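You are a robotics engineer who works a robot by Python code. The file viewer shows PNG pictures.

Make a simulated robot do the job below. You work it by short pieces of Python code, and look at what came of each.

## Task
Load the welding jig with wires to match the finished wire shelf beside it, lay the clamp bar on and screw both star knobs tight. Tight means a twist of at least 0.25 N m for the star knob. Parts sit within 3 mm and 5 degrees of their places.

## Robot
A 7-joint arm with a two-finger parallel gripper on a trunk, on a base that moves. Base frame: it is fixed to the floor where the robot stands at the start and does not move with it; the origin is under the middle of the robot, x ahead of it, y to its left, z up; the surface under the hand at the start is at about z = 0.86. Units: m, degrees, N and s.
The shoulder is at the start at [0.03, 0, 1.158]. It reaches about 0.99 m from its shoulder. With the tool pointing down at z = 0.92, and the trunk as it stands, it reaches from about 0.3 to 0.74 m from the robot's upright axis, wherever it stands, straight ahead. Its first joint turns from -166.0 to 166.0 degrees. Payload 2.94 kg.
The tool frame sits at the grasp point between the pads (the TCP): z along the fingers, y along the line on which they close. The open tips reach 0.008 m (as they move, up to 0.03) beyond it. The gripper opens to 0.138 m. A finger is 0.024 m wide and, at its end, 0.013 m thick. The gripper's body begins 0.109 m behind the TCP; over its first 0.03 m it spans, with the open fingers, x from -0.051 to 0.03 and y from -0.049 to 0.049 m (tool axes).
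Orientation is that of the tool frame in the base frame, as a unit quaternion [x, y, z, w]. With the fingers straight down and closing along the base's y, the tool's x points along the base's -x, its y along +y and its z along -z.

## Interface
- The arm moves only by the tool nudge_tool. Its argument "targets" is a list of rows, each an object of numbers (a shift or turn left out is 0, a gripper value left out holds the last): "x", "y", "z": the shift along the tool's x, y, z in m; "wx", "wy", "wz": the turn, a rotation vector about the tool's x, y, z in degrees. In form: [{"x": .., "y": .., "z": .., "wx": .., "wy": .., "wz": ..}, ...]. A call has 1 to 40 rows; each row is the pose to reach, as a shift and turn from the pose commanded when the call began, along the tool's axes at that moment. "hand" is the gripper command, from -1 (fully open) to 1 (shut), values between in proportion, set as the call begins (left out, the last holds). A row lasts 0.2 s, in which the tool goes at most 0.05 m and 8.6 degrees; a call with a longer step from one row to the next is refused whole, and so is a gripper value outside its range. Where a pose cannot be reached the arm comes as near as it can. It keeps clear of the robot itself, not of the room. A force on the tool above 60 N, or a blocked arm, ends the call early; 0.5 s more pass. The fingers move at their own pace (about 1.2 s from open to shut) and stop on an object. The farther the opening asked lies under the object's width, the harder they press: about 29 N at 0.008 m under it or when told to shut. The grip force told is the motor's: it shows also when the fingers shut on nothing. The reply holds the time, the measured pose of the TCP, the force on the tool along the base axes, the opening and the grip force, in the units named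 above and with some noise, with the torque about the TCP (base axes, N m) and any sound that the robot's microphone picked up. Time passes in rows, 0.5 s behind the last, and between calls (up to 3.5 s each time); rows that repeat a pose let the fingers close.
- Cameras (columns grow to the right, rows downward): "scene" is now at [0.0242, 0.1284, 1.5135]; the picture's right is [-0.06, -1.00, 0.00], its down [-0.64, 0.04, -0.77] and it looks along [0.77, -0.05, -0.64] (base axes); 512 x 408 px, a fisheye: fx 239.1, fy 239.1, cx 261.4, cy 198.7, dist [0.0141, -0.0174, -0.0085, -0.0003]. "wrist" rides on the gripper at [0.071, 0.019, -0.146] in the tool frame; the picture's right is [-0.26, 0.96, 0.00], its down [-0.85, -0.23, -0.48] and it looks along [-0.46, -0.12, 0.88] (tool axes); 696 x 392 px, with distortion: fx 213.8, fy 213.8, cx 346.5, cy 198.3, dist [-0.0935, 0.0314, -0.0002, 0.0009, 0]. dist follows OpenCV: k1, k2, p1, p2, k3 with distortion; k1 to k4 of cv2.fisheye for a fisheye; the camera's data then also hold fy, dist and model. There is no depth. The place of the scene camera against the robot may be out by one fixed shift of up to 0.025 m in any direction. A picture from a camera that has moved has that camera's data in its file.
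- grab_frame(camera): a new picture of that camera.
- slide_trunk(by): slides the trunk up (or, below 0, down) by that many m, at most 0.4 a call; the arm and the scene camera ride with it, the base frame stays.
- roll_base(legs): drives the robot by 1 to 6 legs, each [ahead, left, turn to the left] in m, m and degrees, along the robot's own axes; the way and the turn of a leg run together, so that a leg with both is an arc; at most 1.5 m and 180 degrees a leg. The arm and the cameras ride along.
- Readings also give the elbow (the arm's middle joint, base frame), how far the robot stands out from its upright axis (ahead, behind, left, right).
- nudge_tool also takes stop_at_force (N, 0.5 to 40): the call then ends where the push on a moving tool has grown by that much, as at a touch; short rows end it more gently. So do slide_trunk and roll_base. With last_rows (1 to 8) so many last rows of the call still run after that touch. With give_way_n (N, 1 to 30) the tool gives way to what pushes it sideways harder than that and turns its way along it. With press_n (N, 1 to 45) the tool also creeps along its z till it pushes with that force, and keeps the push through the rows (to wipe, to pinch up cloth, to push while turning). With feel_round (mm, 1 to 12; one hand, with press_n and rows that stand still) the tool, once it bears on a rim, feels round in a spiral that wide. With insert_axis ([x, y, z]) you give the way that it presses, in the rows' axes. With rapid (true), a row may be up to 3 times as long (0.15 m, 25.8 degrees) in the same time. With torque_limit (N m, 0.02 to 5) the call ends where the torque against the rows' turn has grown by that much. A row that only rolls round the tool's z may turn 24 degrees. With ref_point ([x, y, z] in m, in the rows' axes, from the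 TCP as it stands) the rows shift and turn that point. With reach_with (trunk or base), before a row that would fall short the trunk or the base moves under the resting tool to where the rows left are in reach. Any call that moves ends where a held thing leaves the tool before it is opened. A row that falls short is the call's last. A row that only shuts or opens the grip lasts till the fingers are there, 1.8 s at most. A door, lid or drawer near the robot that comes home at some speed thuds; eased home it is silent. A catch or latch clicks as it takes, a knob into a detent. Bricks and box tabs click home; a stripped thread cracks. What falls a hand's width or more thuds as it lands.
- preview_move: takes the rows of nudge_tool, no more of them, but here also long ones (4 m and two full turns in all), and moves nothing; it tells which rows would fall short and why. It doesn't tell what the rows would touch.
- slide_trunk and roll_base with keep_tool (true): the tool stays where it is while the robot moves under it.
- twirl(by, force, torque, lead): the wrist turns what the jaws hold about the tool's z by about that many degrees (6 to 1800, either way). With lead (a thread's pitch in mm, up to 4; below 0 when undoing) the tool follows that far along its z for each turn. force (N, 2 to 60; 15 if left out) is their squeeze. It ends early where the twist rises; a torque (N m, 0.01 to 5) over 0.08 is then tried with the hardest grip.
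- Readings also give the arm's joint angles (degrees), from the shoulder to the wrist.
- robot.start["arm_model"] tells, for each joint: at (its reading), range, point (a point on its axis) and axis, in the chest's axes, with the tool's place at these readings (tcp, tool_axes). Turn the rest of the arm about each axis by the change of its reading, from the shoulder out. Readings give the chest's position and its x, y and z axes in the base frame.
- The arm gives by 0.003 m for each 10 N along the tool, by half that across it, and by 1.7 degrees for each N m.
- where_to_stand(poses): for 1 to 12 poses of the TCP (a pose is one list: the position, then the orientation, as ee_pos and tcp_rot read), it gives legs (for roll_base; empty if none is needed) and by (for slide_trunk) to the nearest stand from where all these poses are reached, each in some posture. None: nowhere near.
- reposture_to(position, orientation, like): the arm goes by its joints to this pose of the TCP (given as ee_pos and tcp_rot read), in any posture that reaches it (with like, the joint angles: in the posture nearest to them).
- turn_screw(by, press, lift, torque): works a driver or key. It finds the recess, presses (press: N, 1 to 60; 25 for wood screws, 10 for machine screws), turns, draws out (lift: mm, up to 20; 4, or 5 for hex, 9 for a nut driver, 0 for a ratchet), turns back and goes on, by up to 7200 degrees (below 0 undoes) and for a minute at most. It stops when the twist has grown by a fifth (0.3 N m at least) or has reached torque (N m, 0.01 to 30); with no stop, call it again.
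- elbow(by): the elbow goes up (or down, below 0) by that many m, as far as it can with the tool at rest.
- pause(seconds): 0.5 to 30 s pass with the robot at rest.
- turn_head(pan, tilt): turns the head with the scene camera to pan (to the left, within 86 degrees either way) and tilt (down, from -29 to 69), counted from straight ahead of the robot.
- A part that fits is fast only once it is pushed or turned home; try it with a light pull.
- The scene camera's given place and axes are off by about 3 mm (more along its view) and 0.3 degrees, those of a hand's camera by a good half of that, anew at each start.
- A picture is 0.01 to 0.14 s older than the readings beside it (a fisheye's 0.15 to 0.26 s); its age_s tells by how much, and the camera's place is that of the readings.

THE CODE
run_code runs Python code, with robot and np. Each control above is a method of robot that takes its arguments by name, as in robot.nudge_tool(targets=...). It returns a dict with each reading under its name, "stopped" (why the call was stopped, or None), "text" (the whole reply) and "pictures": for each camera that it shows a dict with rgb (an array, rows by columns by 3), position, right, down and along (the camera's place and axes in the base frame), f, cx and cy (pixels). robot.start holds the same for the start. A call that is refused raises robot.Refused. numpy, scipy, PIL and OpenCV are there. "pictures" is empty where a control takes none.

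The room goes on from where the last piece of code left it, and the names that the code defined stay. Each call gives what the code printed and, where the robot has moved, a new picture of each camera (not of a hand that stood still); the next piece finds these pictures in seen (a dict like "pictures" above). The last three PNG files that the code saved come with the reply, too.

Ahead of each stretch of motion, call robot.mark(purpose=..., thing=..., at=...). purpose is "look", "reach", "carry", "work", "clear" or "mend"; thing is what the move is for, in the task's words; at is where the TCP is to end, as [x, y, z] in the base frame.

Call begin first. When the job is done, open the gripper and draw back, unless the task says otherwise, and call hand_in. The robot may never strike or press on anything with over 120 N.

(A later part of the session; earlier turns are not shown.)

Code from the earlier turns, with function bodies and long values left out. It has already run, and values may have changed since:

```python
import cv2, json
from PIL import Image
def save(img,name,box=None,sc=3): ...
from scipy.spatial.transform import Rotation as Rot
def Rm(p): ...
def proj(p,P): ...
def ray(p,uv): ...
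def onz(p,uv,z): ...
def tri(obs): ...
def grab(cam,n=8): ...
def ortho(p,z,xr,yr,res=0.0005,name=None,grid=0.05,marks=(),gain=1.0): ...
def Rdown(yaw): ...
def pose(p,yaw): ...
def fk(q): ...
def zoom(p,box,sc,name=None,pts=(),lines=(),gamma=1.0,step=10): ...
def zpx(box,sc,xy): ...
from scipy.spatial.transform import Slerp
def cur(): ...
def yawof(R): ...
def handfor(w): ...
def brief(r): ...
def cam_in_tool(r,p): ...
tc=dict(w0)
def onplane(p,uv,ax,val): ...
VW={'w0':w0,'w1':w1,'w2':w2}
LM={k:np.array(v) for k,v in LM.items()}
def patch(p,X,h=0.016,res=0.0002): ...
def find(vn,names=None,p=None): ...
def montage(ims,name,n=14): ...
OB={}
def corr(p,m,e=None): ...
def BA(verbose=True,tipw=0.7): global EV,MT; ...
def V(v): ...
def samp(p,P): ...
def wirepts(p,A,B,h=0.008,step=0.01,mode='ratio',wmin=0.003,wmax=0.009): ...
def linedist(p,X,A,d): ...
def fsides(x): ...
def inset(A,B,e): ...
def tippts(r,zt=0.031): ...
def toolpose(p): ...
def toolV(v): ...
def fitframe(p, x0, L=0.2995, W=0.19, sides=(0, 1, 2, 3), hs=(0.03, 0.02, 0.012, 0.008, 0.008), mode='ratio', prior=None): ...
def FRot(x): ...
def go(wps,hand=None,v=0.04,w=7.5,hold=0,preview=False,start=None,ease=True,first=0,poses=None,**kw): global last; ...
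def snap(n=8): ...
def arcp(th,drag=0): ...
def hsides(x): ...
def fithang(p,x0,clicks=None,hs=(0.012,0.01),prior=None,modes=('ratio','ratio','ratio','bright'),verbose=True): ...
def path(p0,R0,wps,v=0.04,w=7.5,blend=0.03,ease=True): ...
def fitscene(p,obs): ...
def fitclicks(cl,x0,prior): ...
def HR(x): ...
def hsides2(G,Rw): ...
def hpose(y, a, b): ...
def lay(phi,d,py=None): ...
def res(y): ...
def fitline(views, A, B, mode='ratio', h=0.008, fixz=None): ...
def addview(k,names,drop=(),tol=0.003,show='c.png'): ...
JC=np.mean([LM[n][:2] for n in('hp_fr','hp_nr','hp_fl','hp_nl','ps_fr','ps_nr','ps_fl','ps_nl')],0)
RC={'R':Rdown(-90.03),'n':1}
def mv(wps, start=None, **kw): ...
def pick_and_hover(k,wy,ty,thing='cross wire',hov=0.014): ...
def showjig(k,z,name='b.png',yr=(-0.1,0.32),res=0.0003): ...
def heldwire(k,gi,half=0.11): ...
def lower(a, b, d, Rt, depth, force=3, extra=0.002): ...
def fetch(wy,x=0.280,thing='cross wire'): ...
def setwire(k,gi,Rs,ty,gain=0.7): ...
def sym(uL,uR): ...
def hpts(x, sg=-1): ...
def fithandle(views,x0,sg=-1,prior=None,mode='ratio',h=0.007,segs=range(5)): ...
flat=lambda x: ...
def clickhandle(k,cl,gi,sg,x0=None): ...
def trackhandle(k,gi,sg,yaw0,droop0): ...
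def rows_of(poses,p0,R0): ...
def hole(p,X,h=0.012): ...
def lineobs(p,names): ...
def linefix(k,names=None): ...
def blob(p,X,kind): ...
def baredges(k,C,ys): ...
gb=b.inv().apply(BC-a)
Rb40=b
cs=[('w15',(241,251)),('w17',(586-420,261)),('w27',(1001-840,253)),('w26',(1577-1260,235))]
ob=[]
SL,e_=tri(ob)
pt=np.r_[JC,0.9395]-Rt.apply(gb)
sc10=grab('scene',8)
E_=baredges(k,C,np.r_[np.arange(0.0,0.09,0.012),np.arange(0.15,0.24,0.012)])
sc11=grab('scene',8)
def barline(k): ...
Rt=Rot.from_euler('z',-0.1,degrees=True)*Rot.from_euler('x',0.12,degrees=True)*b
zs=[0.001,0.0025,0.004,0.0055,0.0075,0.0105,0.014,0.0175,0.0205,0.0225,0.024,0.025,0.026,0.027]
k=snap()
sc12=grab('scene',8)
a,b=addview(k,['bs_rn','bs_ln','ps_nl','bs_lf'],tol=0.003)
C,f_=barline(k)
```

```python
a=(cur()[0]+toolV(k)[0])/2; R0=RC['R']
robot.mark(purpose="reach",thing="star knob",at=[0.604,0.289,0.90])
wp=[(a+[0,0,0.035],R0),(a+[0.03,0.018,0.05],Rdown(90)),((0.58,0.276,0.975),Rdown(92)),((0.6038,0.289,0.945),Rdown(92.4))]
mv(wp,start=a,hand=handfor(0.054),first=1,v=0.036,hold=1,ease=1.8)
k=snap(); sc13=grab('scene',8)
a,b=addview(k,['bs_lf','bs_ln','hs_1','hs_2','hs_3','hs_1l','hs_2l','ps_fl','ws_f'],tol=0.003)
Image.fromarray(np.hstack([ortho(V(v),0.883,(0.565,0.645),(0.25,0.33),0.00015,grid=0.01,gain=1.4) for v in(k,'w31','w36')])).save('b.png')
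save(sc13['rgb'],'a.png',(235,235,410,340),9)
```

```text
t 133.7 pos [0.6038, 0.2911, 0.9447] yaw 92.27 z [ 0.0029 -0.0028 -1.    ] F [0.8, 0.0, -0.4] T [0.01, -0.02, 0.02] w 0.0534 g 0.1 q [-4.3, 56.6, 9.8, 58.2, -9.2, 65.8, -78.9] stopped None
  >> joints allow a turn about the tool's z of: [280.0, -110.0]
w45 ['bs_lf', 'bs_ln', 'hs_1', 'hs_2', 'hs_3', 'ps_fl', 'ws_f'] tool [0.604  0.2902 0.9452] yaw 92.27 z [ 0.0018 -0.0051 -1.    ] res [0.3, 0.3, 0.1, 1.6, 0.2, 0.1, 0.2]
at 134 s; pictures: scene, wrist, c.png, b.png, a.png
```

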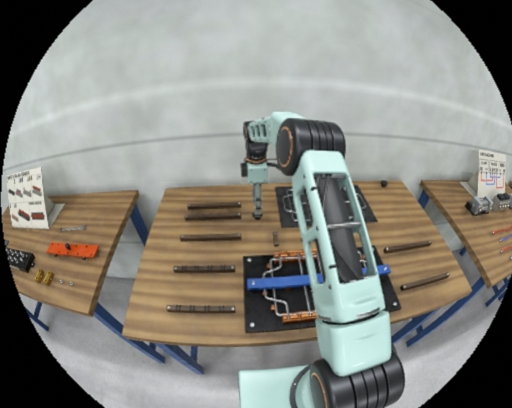

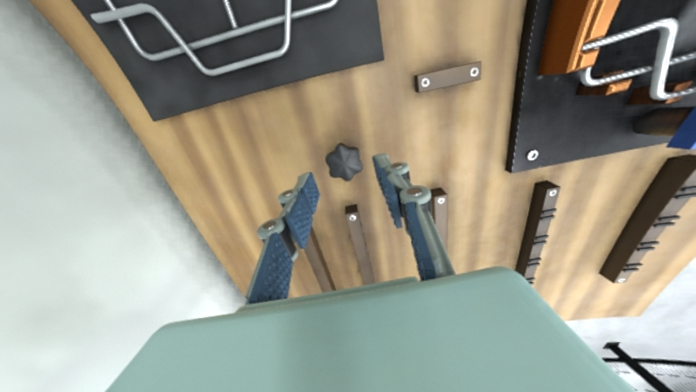

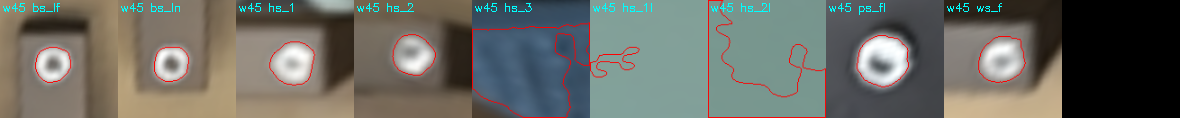

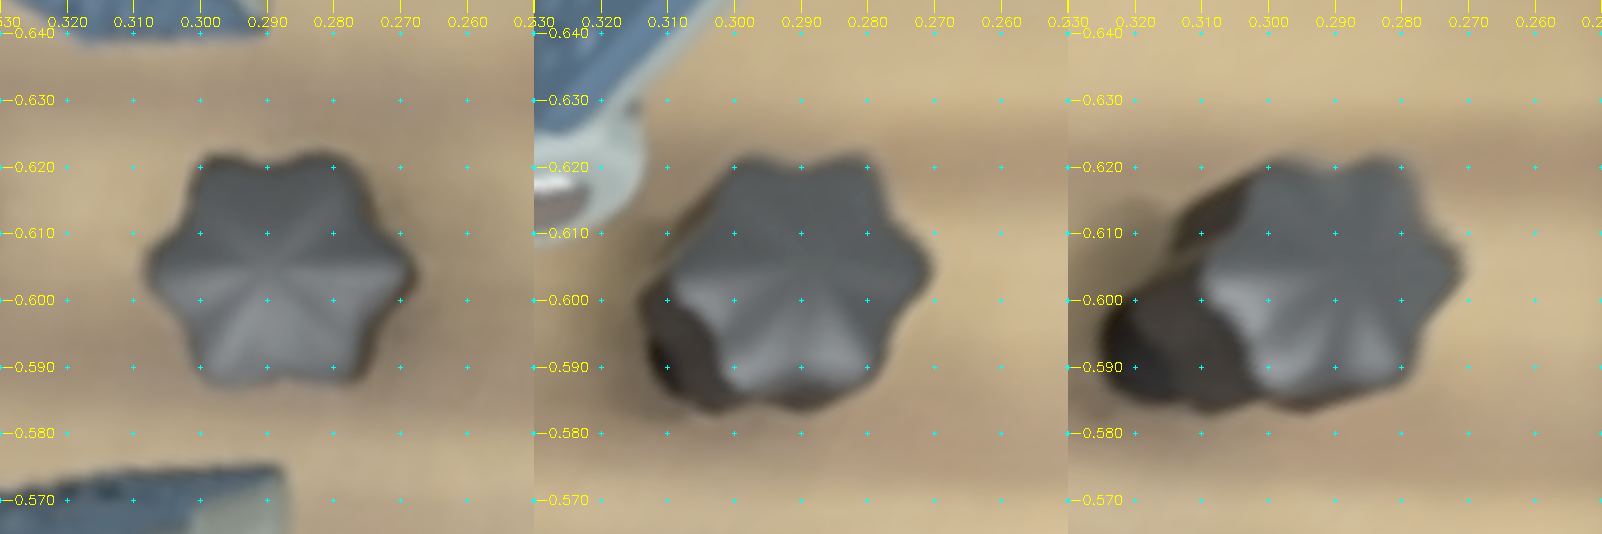

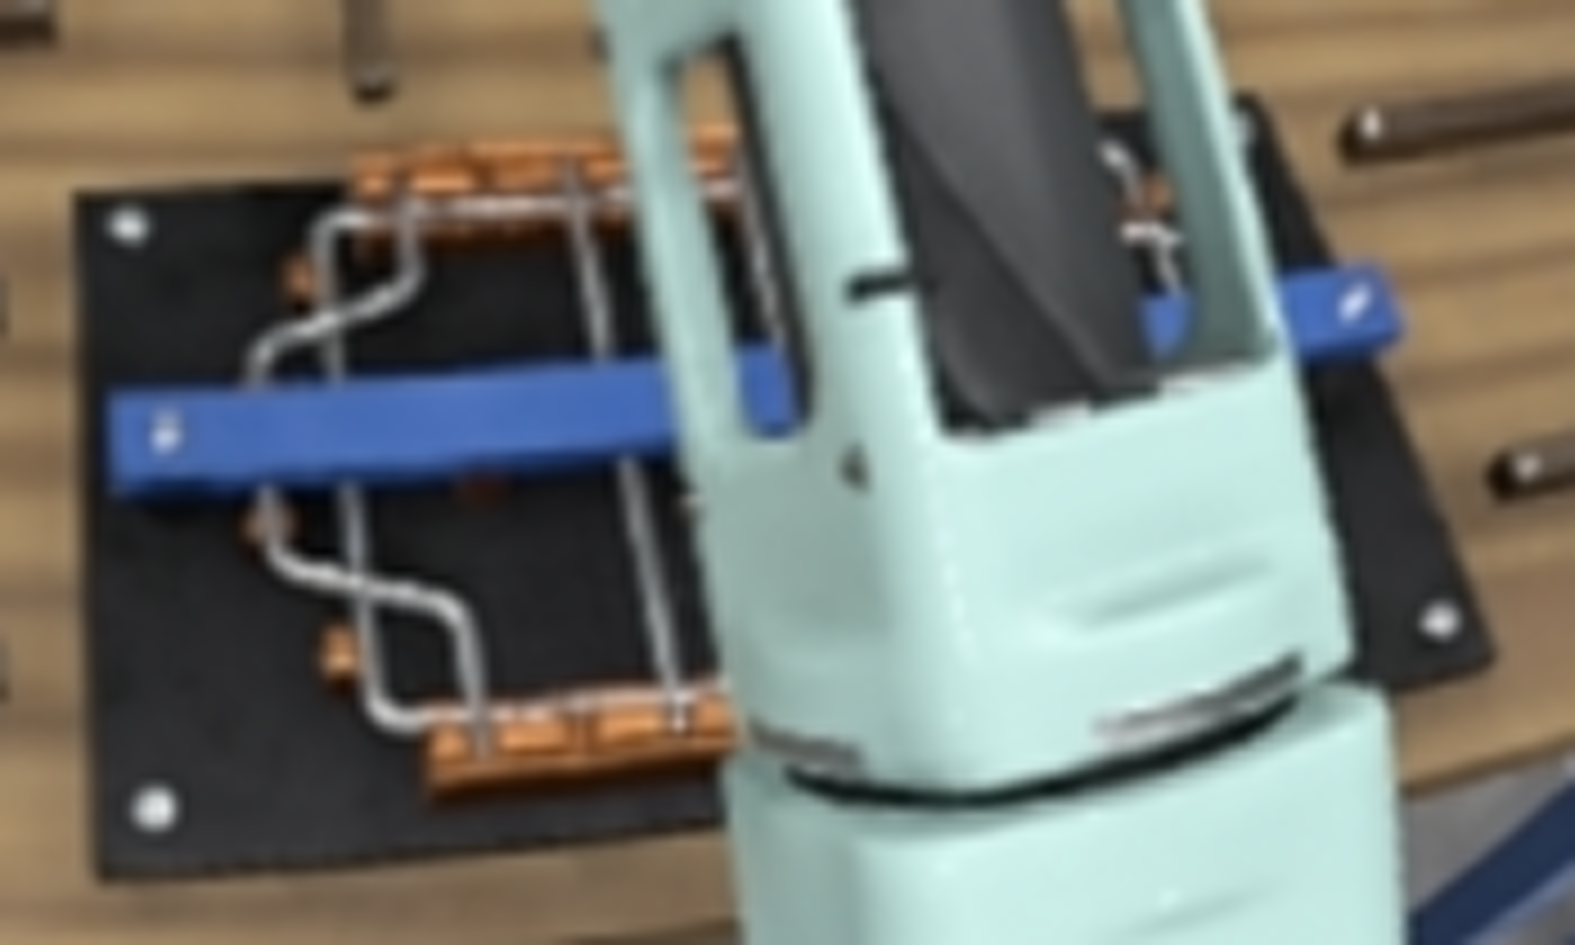

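```python
for n in('hs_2','hs_3'): OB[k].pop(n,None)
BA(False); a,b=toolV(k); print(a)
Rt=Rdown(91.2); RC['R']=Rt*b.inv()*RC['R']
go([((0.6045,0.2894,0.925),Rt),((0.6045,0.2894,0.9003),Rt)],start=(a,b),hand=handfor(0.048),v=0.018,hold=1)
k=snap()
a,b=addview(k,['bs_lf','bs_ln','hs_1','ps_fl','ws_f'],tol=0.003)
def toolortho(k,z,h=0.04,res=0.00012,gain=1.5,ring=(0.0197,)):
    t=corr(tc,MT); t['rgb']=VW[k]['rgb']
    g=np.arange(-h,h,res); Y,X=np.meshgrid(g,-g); uv=proj(t,np.stack([X,Y,np.full_like(X,z)],-1)).astype(np.float32)
    im=cv2.remap(t['rgb'],uv[...,0],uv[...,1],cv2.INTER_CUBIC); im=np.ascontiguousarray(np.clip(255*(im/255.)**(1/gain),0,255).astype(np.uint8))
    c=int(round(h/res))
    for r_ in ring: cv2.circle(im,(c,c),int(round(r_/res)),(0,255,0),1,cv2.LINE_AA)
    cv2.drawMarker(im,(c,c),(255,0,0),0,15,1); return im
Image.fromarray(np.hstack([ortho(V(k),0.8825,(0.565,0.645),(0.25,0.33),0.00012,grid=0.01,gain=1.4)[:666],toolortho(k,a[2]-0.8825)[:666]])).save('b.png')
```

```text
[0.6038514  0.29019182 0.94494281]
t 134.9 pos [0.6048, 0.2895, 0.9005] yaw 91.46 z [ 0.0042  0.0043 -1.    ] F [0.1, -0.4, -0.3] T [0.03, 0.01, -0.01] w 0.0476 g 0.1 q [-3.9, 60.2, 9.6, 58.9, -9.3, 61.5, -78.4] stopped None
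  >> joints allow a turn about the tool's z of: [280.0, -110.0]
w46 ['bs_lf', 'bs_ln', 'ps_fl', 'ws_f'] tool [0.6055 0.2872 0.9002] yaw 91.39 z [ 0.0013  0.0024 -1.    ] res [0.1, 0.0, 0.2, 0.0]
at 135 s; pictures: scene, wrist, c.png, b.png
```

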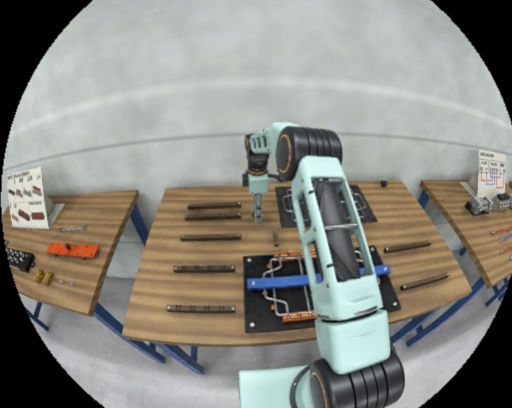

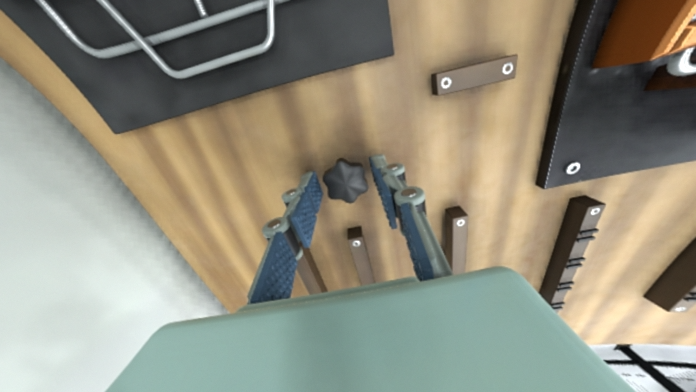

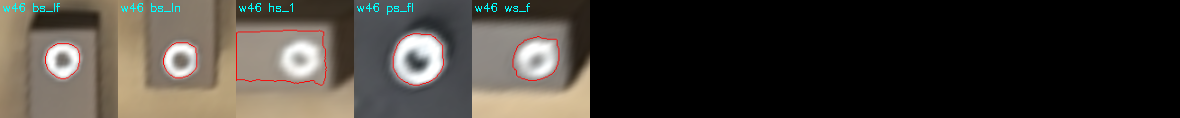

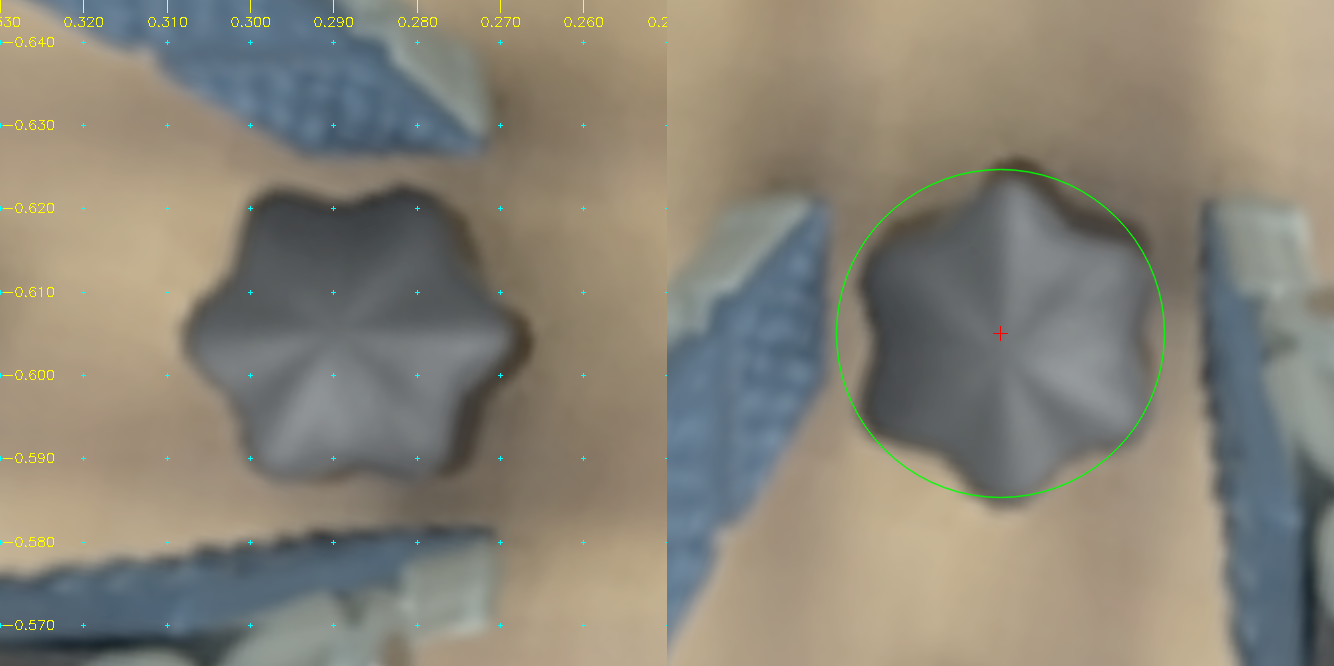

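```python
a1=a+b.apply([-0.0012,0.0003,0])
SLp=np.array([0.2904,0.3166]); Rt=Rdown(91.2)
robot.mark(purpose="carry",thing="star knob",at=[0.2904,0.3166,0.958])
go([],poses=[(a1,b)]*3,start=(a,b),hand=1)
RC['R']=Slerp([0,1],Rot.concatenate([RC['R'],b]))(0.3)
mv([(a1+[0,0,0.06],Rt),((0.57,0.292,0.99),Rt),((0.31,0.315,0.992),Rt),(np.r_[SLp,0.98],Rt),(np.r_[SLp,0.967],Rt)],start=a1,v=0.035,ease=2,hold=1)
k=snap(); sc14=grab('scene',8)
a,b=addview(k,['bs_lf','bs_ln','hs_1','ps_fl','ps_nl','ws_f','ws_n','ws_nl','ws_fl'],tol=0.003)
Image.fromarray(np.hstack([ortho(V(k),0.9108,(0.25,0.33),(0.27,0.35),0.00012,grid=0.01,gain=1.2)[:666],toolortho(k,0.0177)[:666]])).save('b.png')
```

```text
t 135.9 pos [0.604, 0.289, 0.8999] yaw 91.46 z [ 0.0042  0.0043 -1.    ] F [-0.9, -1.0, 1.3] T [0.02, 0.02, -0.01] w 0.0388 g 28.6 q [-4.1, 60.1, 9.6, 59.1, -9.3, 61.3, -78.2] stopped None
  >> mean force: [-0.11, -0.25, 0.21]
  >> joints allow a turn about the tool's z of: [280.0, -110.0]
t 139.2 pos [0.2891, 0.3183, 0.9679] yaw 91.14 z [-0.0043  0.0042 -1.    ] F [0.1, -0.2, 0.4] T [-0.02, -0.02, -0.03] w 0.0388 g 27.9 q [-7.0, 14.1, 15.3, 129.9, -5.7, 36.8, -64.8] stopped None
  >> joints allow a turn about the tool's z of: [300.0, -160.0]
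w47 ['bs_lf', 'bs_ln', 'hs_1', 'ps_fl', 'ps_nl'] tool [0.2889 0.3181 0.9681] yaw 91.08 z [-0.0025  0.0019 -1.    ] res [0.3, 0.3, 0.1, 0.0, 0.3]
at 139 s; pictures: scene, wrist, c.png, b.png
```

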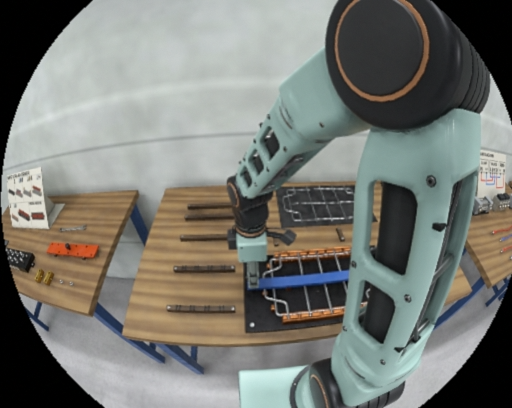

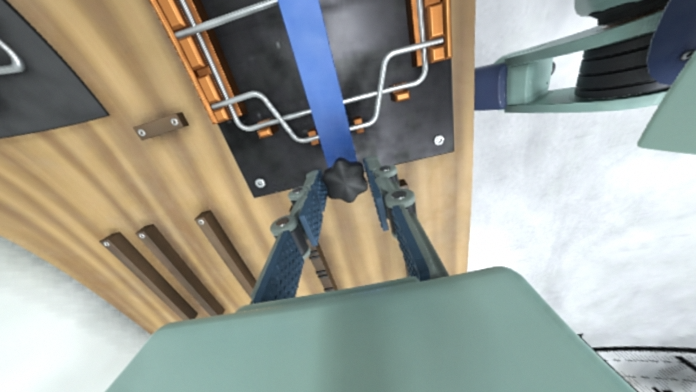

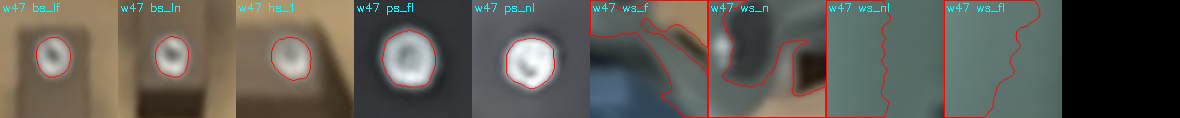

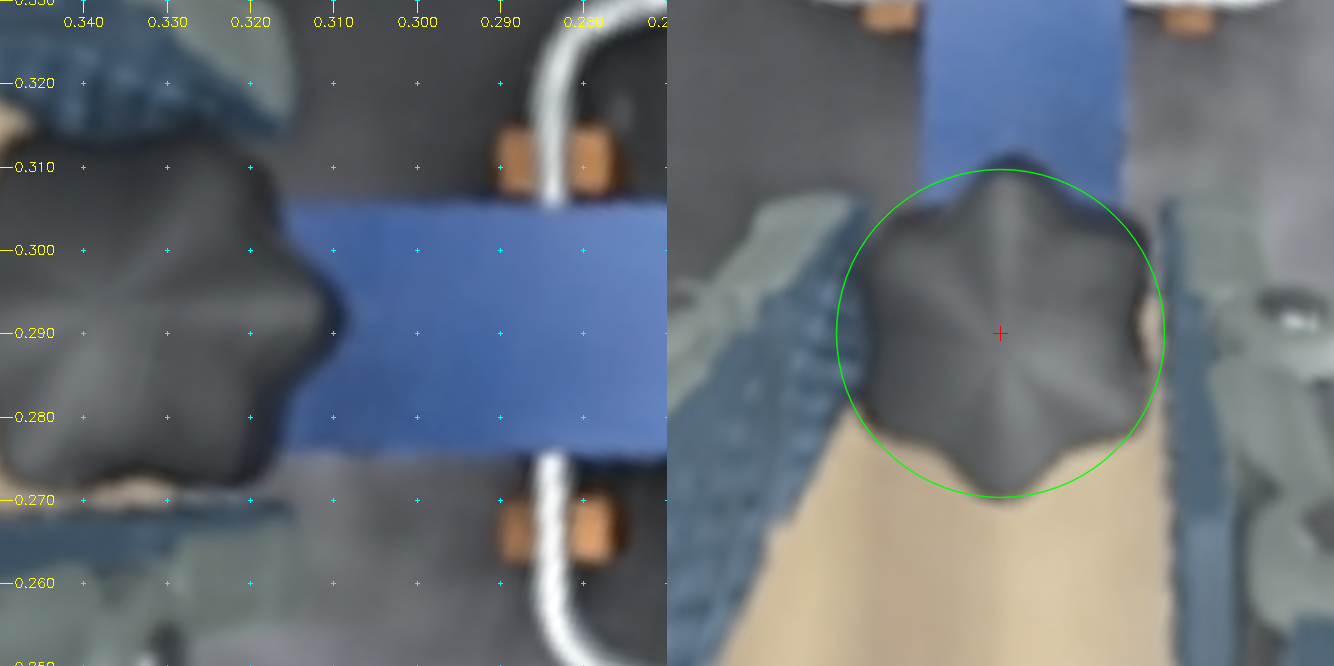

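```python
gk=np.array([-0.0005,0,0.0402]); Kb=a+b.apply(gk); d=(SLp-Kb[:2])*0.85; print(Kb,d)
Rt=Rot.from_euler('xy',[-0.05,-0.08],degrees=True)*b; RC['R']=Rt*b.inv()*RC['R']
ps=[(a+[d[0]*f_,d[1]*f_,-z],Rt) for f_,z in ((0.6,0.0015),(1,0.0035),(1,0.0055),(1,0.007),(1,0.0085),(1,0.010),(1,0.0115),(1,0.013),(1,0.0145),(1,0.016),(1,0.0175))]
go([],poses=ps,start=(a,b),stop_at_force=4)
k=snap(); sc15=grab('scene',8)
a,b=addview(k,['bs_lf','bs_ln','hs_1','ps_fl','ps_nl'],tol=0.003); print('knob bottom',a+b.apply(gk))
Image.fromarray(np.hstack([toolortho(k,0.0177)[:666],zoom(sc15,(235,260,272,297),18)[:666]])).save('b.png')
```

```text
[0.28881892 0.31862542 0.9279052 ] [ 0.00134392 -0.0017216 ]
t 141.3 pos [0.2902, 0.315, 0.9577] yaw 91.13 z [-0.0029  0.0028 -1.    ] F [-1.2, 1.3, -0.3] T [0.03, -0.06, 0.02] w 0.0388 g 27.9 q [-7.0, 15.6, 14.9, 130.2, -6.5, 34.9, -64.6] stopped stopped in row 8: the force on the tool changed by as much as was asked; the commanded pose now lies on the row's line, as far along as the tool got
  >> joints allow a turn about the tool's z of: [300.0, -160.0]
  >> stopped in row 8: the force on the tool changed by as much as was asked; the commanded pose now lies on the row's line, as far along as the tool got
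w48 ['bs_lf', 'bs_ln', 'hs_1', 'ps_fl', 'ps_nl'] tool [0.2908 0.3156 0.9574] yaw 91.14 z [-0.0037  0.0046 -1.    ] res [0.1, 0.2, 0.1, 0.1, 0.3]
knob bottom [0.29068269 0.31631844 0.91719145]
at 141 s; pictures: scene, wrist, c.png, b.png
```

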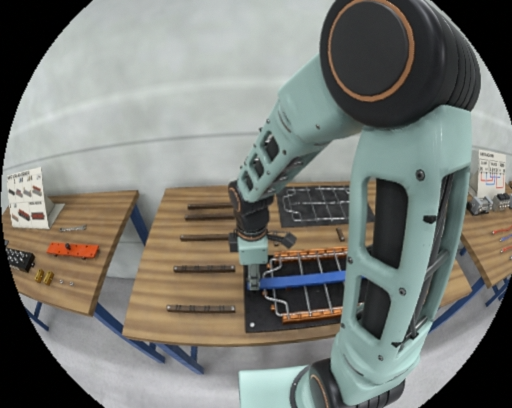

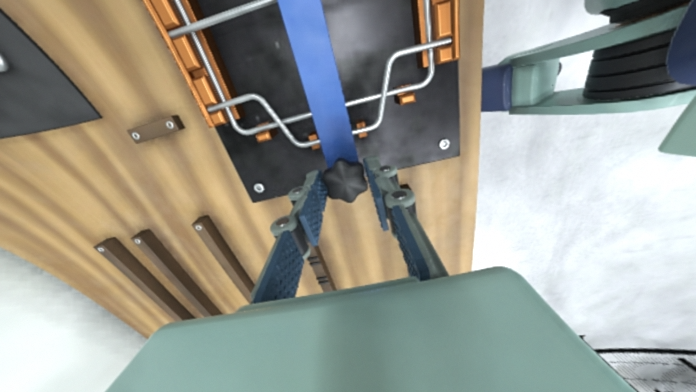

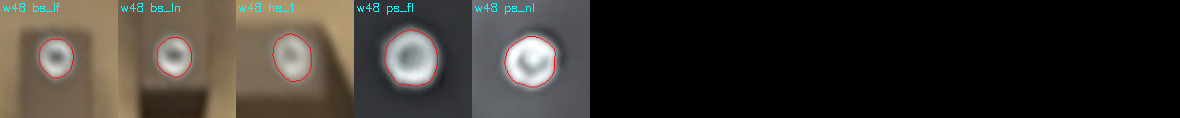

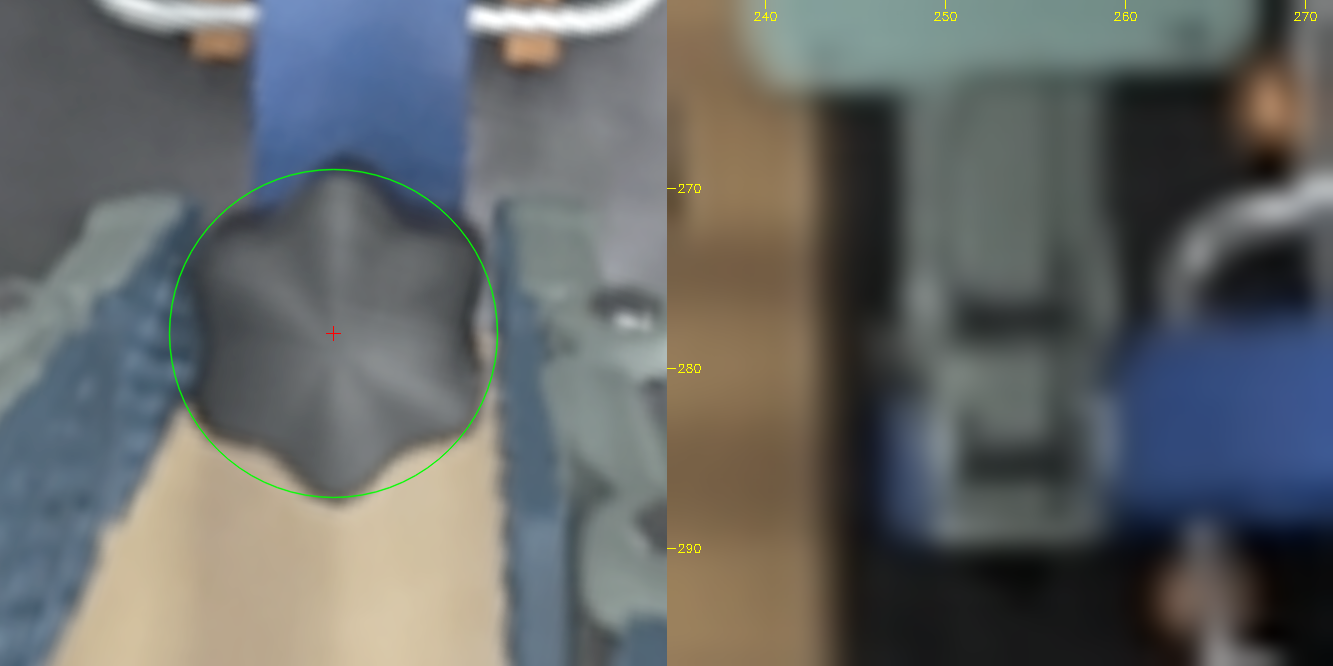

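```python
robot.mark(purpose="work",thing="star knob",at=[0.2904,0.3166,0.951])
ang=[0,0,10,28,50,72,94,116,138,160,182,202,216,220]
last=robot.nudge_tool(targets=[{'wz':float(t)} for t in ang],press_n=4,torque_limit=0.2); brief(last)
k=snap()
a,b=addview(k,['ps_fl','ps_nl','ws_f','ws_n','ws_fl','ws_nl','ps_nr'],tol=0.003); print('knob bottom',a+b.apply(gk))
Image.fromarray(toolortho(k,0.0177)).save('b.png')
```

```text
t 144.6 pos [0.29, 0.3177, 0.9556] yaw -128.56 z [ 2.7e-03 -9.0e-04 -1.0e+00] F [-2.1, 2.1, 6.0] T [-0.01, 0.03, 0.03] w 0.0388 g 28.1 q [-46.5, 17.1, -28.2, 130.3, 13.9, 35.2, 136.4] stopped None
  >> joints allow a turn about the tool's z of: [80.0, -360.0]
w49 ['ps_fl', 'ps_nl', 'ws_f', 'ws_n', 'ws_nl'] tool [0.2905 0.3171 0.9565] yaw -128.71 z [ 0.0029  0.0016 -1.    ] res [0.1, 0.7, 0.1, 0.2, 0.1]
knob bottom [0.29030405 0.31679953 0.91634592]
at 145 s; pictures: scene, wrist, c.png, b.png
```

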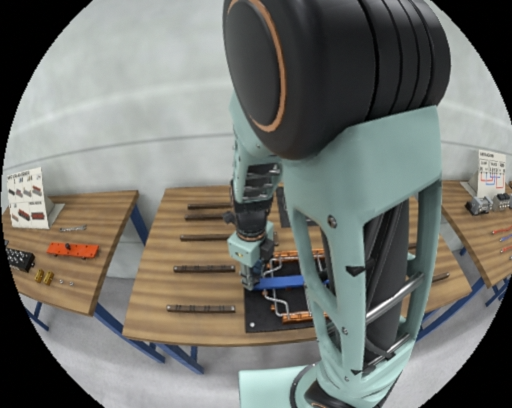

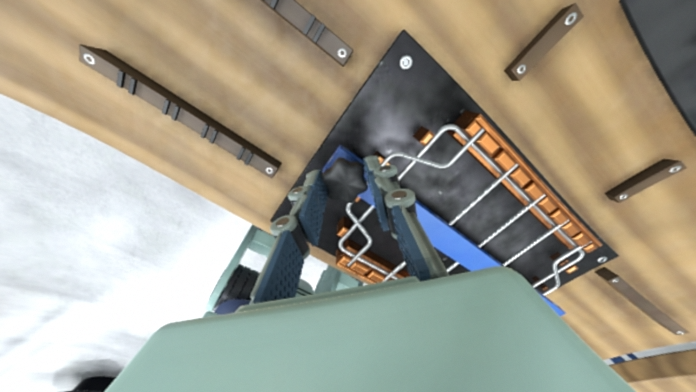

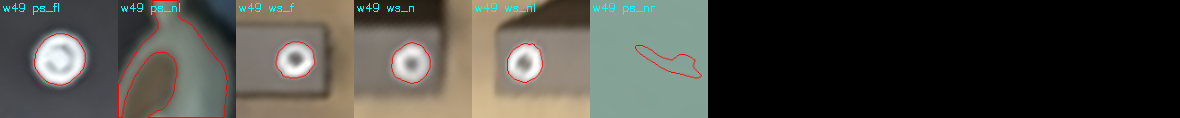

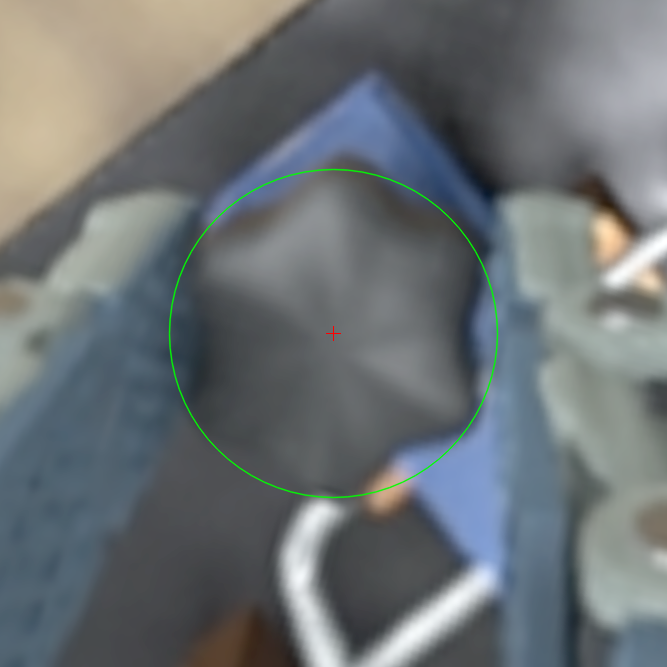

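```python
OB[k].pop('ps_nl',None)
last=robot.twirl(by=720,force=15,torque=0.4,lead=1.0); brief(last)
k=snap(); sc16=grab('scene',8)
a,b=addview(k,['ps_fl','ps_nl','ws_f','ws_n','ws_fl','ws_nl','bs_ln','bs_lf'],tol=0.002)
Image.fromarray(np.hstack([toolortho(k,0.0177)[:666],zoom(sc16,(235,260,272,297),18)[:666]])).save('b.png')
```

```text
t 189.1 pos [0.2906, 0.316, 0.9543] yaw -129.18 z [ 0.0028  0.0035 -1.    ] F [0.6, -0.2, 0.5] T [0.02, 0.01, -0.01] w 0.0568 g 0.1 q [-57.0, 19.7, -40.3, 130.5, 21.9, 36.2, 129.5] stopped None
  >> mean force: [0.0, -0.19, -0.73]
  >> fingers rolled: 720.0
  >> strokes: 5
w50 ['ps_fl', 'ws_f', 'ws_n', 'ws_nl', 'bs_ln', 'bs_lf'] tool [0.2903 0.3165 0.9546] yaw -129.29 z [ 6.0e-04  4.4e-03 -1.0e+00] res [0.2, 0.0, 0.2, 0.2, 0.1, 0.1]
at 189 s; pictures: scene, wrist, c.png, b.png
```

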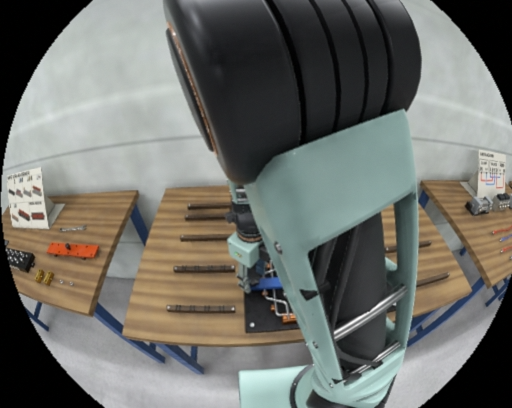

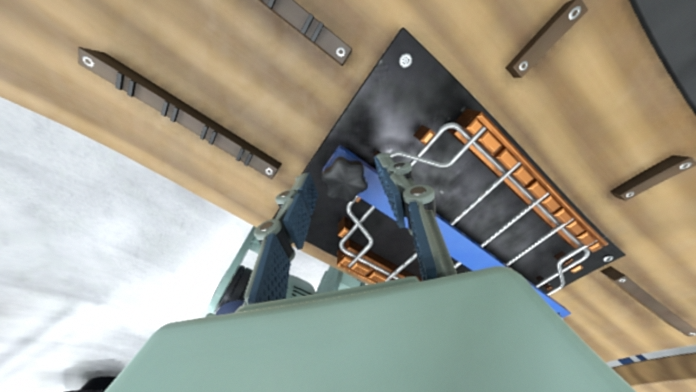

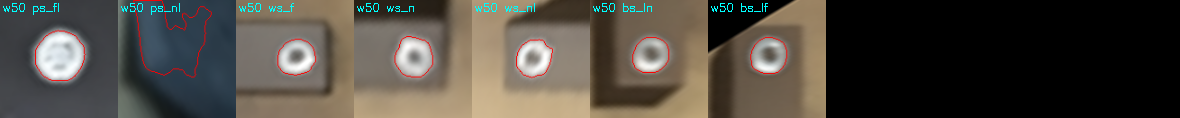

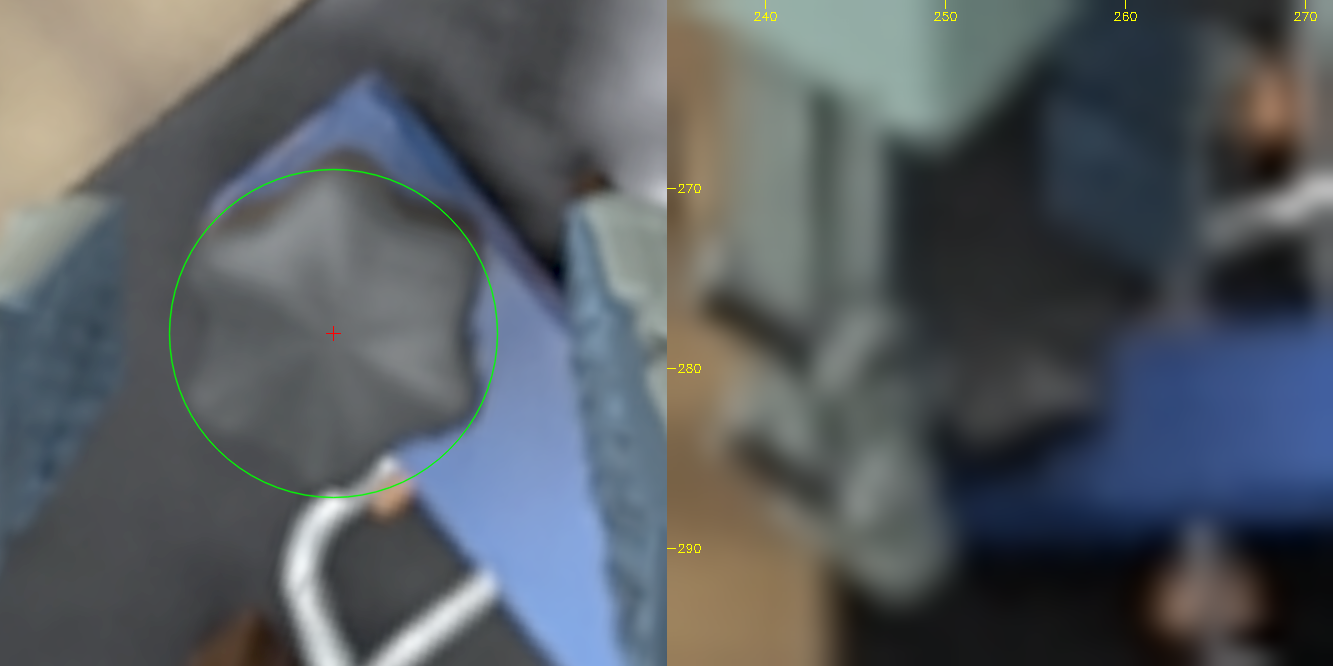

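```python
robot.mark(purpose="work", thing="star knob", at=[0.2904,0.3166,0.951])
last=robot.twirl(by=1800,force=15,torque=0.4,lead=1.0)
brief(last)
print(last['text'])
```

```text
t 231.8 pos [0.2909, 0.3162, 0.9501] yaw -92.11 z [ 0.0043  0.0042 -1.    ] F [0.1, 0.4, -0.5] T [0.03, -0.01, 0.01] w 0.0568 g 0.0 q [-51.4, 18.6, -34.1, 130.8, 18.8, 34.7, 95.2] stopped the twist at the wrist rose to the torque asked for
  >> mean force: [0.16, 0.26, 0.01]
  >> fingers rolled: 525.0
  >> strokes: 5
  >> stopped: the twist at the wrist rose to the torque asked for
clock: 231.8
ee_pos: [0.2909, 0.3162, 0.9501]
tcp_rot: [0.72, 0.694, 0.003, 0.0]
force: [0.1, 0.4, -0.5]
mean force: [0.16, 0.26, 0.01]
ft_torque: [0.03, -0.01, 0.01]
gripper_width: 0.0568
grip_force: 0.0
joint angles: [-51.4, 18.6, -34.1, 130.8, 18.8, 34.7, 95.2]
elbow: [0.0626, 0.2887, 1.4888]
trunk travel left (down, up): [-0.38, 0.074]
robot x, y, heading: [-0.0734, 0.1909, 0.1]
stands out: [0.411, 0.283, 0.283, 0.283]
chest position: [-0.0707, 0.1914, 1.159]
chest axes: [[1.0, -0.0015, 0.0], [0.0015, 1.0, 0.0], [0.0, 0.0, 1.0]]
head pan, tilt: [-3.6, 39.7]
fingers rolled: 525.0
strokes: 5
stopped: the twist at the wrist rose to the torque asked for
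at 232 s; pictures: scene, wrist
```

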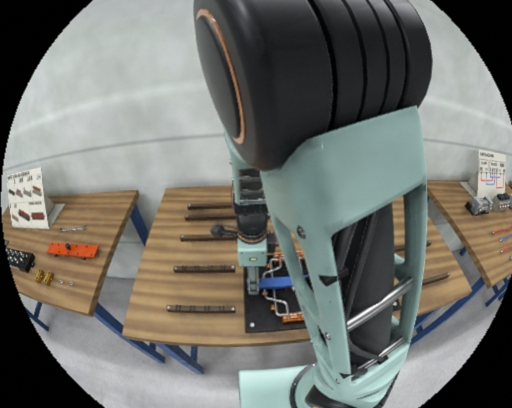

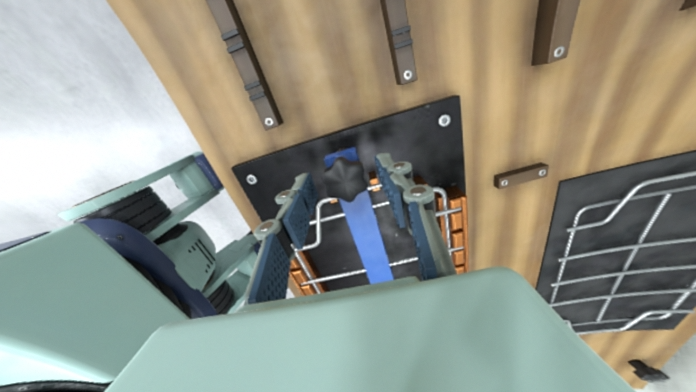

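```python
k=snap(); print(k, toolV(k)[0], yawof(toolV(k)[1]))
import inspect
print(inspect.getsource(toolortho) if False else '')
p=V(k)
zoom(p,(290,120,410,230),7,'a.png')
try:
    im=toolortho(k,0.0177)
    print(type(im))
except Exception as e: print(e)
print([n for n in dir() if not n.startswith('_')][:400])
```

```text
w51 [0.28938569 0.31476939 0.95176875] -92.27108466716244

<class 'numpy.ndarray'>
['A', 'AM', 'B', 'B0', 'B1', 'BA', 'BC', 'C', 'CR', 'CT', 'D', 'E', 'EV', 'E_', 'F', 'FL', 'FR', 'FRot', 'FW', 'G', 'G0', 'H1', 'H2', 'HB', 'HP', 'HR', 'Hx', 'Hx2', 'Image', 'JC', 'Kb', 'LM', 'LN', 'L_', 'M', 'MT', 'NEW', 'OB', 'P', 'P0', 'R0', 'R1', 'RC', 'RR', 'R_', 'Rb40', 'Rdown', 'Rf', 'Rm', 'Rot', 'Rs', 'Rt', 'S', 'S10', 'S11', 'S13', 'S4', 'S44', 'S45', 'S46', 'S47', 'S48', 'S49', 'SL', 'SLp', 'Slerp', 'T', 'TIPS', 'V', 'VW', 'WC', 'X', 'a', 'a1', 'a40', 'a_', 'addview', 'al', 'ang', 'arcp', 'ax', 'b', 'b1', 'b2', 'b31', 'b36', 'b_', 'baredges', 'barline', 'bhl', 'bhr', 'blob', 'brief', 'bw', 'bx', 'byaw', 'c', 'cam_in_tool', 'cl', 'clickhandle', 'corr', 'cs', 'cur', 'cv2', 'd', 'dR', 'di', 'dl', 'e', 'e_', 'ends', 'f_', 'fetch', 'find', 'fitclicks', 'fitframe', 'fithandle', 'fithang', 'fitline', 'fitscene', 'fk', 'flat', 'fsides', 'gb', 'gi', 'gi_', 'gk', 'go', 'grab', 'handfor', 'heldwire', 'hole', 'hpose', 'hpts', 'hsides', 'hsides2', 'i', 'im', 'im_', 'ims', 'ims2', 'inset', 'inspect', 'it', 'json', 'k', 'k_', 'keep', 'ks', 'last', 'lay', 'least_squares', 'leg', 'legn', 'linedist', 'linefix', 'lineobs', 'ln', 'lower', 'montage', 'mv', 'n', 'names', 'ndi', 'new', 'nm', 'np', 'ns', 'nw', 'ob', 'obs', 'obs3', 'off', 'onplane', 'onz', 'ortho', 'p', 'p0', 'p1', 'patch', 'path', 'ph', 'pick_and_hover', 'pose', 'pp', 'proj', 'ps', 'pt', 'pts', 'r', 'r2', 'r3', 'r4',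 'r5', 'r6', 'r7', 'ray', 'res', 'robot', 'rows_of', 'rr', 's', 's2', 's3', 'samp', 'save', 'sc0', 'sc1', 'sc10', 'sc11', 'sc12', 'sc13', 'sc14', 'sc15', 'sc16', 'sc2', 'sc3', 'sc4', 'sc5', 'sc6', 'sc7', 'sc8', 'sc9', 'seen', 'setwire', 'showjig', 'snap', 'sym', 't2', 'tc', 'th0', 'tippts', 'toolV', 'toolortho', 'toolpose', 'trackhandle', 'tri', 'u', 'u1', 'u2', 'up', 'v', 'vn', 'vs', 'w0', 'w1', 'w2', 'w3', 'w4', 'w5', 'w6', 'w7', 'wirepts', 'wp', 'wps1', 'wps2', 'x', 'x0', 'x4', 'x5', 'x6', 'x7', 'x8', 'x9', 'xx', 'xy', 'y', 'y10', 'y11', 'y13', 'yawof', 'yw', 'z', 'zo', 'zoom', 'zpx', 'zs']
at 232 s; pictures: a.png
```

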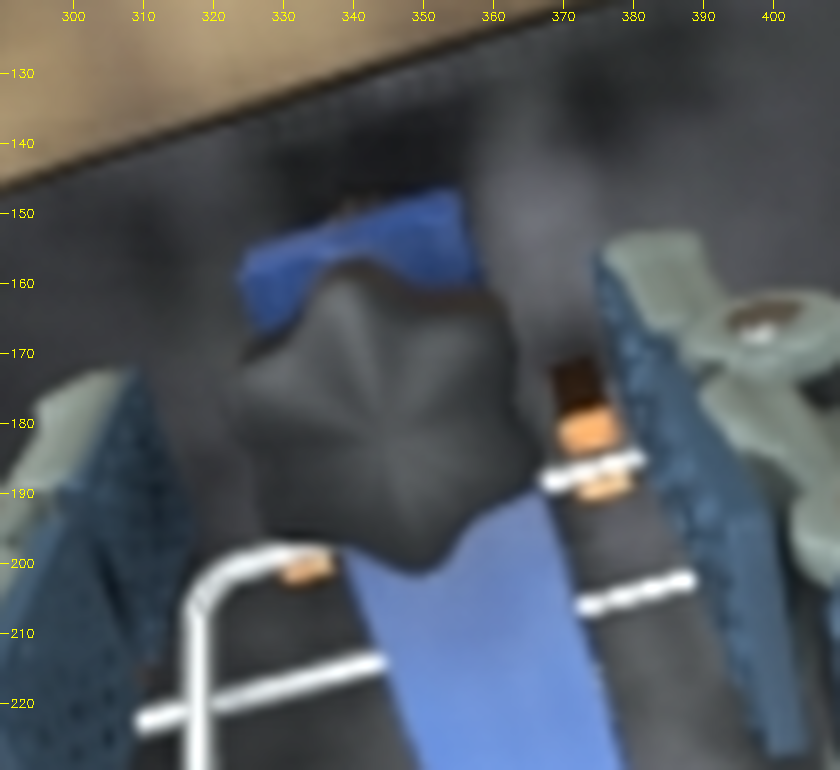

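```python
print(list(LM.keys()))
try:
    addview(k,['ps_fl','ps_nl','ws_nl','ws_fl'] ,tol=6)
except Exception as e: print('err',e)
```

```text
['fs_nl', 'fs_nr', 'fs_fl', 'fs_fr', 'ps_fr', 'ps_nr', 'ps_fl', 'ps_nl', 'hp_fr', 'hp_nr', 'hp_fl', 'hp_nl', 'sh_r', 'sh_l', 'ws_n', 'ws_f', 'hs_1', 'hs_2', 'hs_3', 'ws_nl', 'ws_fl', 'hs_1l', 'hs_2l', 'hs_3l', 'bs_lf', 'bs_ln', 'bs_rf', 'bs_rn']
w51 ['ps_fl', 'ps_nl'] tool [0.29   0.3155 0.9516] yaw -92.26 z [ 0.002   0.0066 -1.    ] res [0.2, 0.2]
at 232 s; pictures: c.png
```

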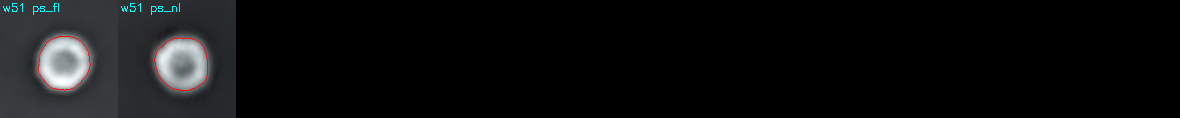

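```python
from PIL import Image
ims=[]
def kn_overlay(k,zs,c=(0.2904,0.3166),name='a.png'):
    p=V(k); ims=[]
    for z in zs:
        res=0.00015; n=400
        ii,jj=np.meshgrid(np.arange(n),np.arange(n),indexing='ij')
        X=c[0]-(ii-n/2)*res; Y=c[1]-(jj-n/2)*res
        P=np.stack([X,Y,np.full_like(X,z)],-1).reshape(-1,3)
        uv=np.array(proj(p,P)).reshape(n,n,2).astype(np.float32)
        im=cv2.remap(p['rgb'].astype(np.float32),uv[...,0],uv[...,1],cv2.INTER_CUBIC)
        im=np.clip(im*1.8,0,255).astype(np.uint8).copy()
        cv2.circle(im,(n//2,n//2),int(0.0195/res),(255,0,0),1)
        cv2.drawMarker(im,(n//2,n//2),(255,255,0),cv2.MARKER_CROSS,12,1)
        cv2.putText(im,'%s z=%.4f'%(k,z),(5,15),0,0.5,(0,255,255),1)
        ims.append(im)
    return np.hstack(ims)
a=kn_overlay('w51',[0.9305,0.933,0.9365]); b=kn_overlay('w50',[0.933,0.9365,0.939])
Image.fromarray(np.vstack([a,b])).save('a.png')
```

```text
at 232 s; pictures: a.png
```

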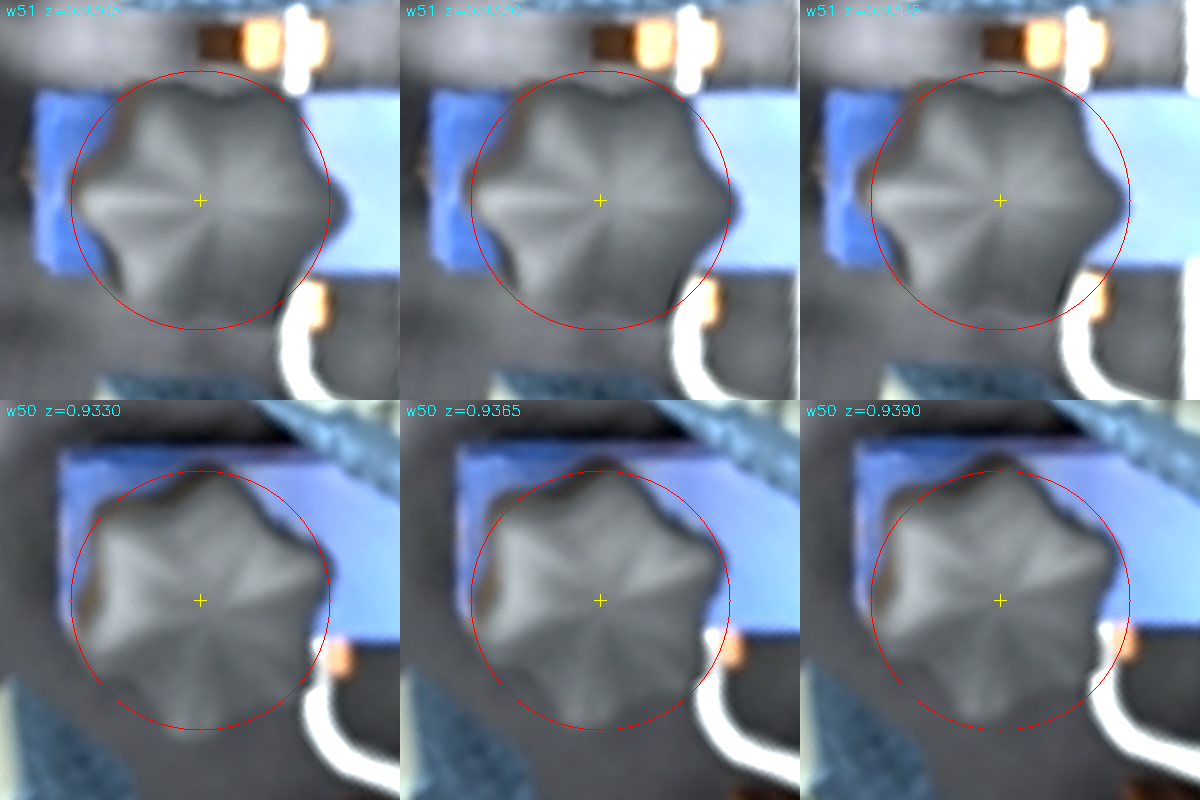

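```python
print(list(VW.keys()))
K2=np.array([0.768,-0.34,0.878])
ims=[]
for kk in VW:
    p=V(kk); uv=np.array(proj(p,K2[None]))[0] if np.array(proj(p,K2[None])).ndim==2 else np.array(proj(p,K2))
    d=K2-np.array(p['position']); al_=d@np.array(p['along'])/np.linalg.norm(d)
    if al_>0.3 and 15<uv[0]<681 and 15<uv[1]<377: print(kk,uv.round(1),round(np.linalg.norm(d),3), np.round(p['position'],3))
zoom(V('w51'),(0,100,300,392),3,'a.png')
zoom(V('w51'),(610,340,696,392),10,'b.png')
```

```text
['w0', 'w1', 'w2', 'w3', 'w4', 'w5', 'w6', 'w7', 'w8', 'w9', 'w10', 'w11', 'w12', 'w13', 'w14', 'w15', 'w16', 'w17', 'w18', 'w19', 'w20', 'w21', 'w22', 'w23', 'w24', 'w25', 'w26', 'w27', 'w28', 'w29', 'w30', 'w31', 'w32', 'w33', 'w34', 'w35', 'w36', 'w37', 'w38', 'w39', 'w40', 'w41', 'w42', 'w43', 'w44', 'w45', 'w46', 'w47', 'w48', 'w49', 'w50', 'w51']
w0 [330.  270.8] 0.602 [ 0.353 -0.183  1.285]
w1 [277.1 297.6] 0.722 [0.282 0.007 1.285]
w2 [154.9 343. ] 0.723 [ 0.099 -0.214  1.122]
w5 [138.5 370.1] 0.705 [ 0.104 -0.214  1.077]
w6 [161.1 342.3] 0.718 [ 0.093 -0.208  1.082]
w9 [ 77.1 155.8] 0.646 [ 0.244 -0.337  1.256]
w10 [290.8 278.1] 0.849 [0.217 0.021 1.413]
w11 [291.9 287.5] 0.807 [0.218 0.002 1.36 ]
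w12 [291.1 290.1] 0.802 [0.218 0.004 1.349]
w13 [233.1 321. ] 0.856 [0.218 0.193 1.262]
w18 [680.1 342.3] 0.721 [0.312 0.182 1.075]
w32 [290.  364.4] 0.674 [ 0.215 -0.044  1.126]
w51 [643.4 374.2] 0.883 [0.313 0.384 1.099]
at 232 s; pictures: a.png, b.png
```

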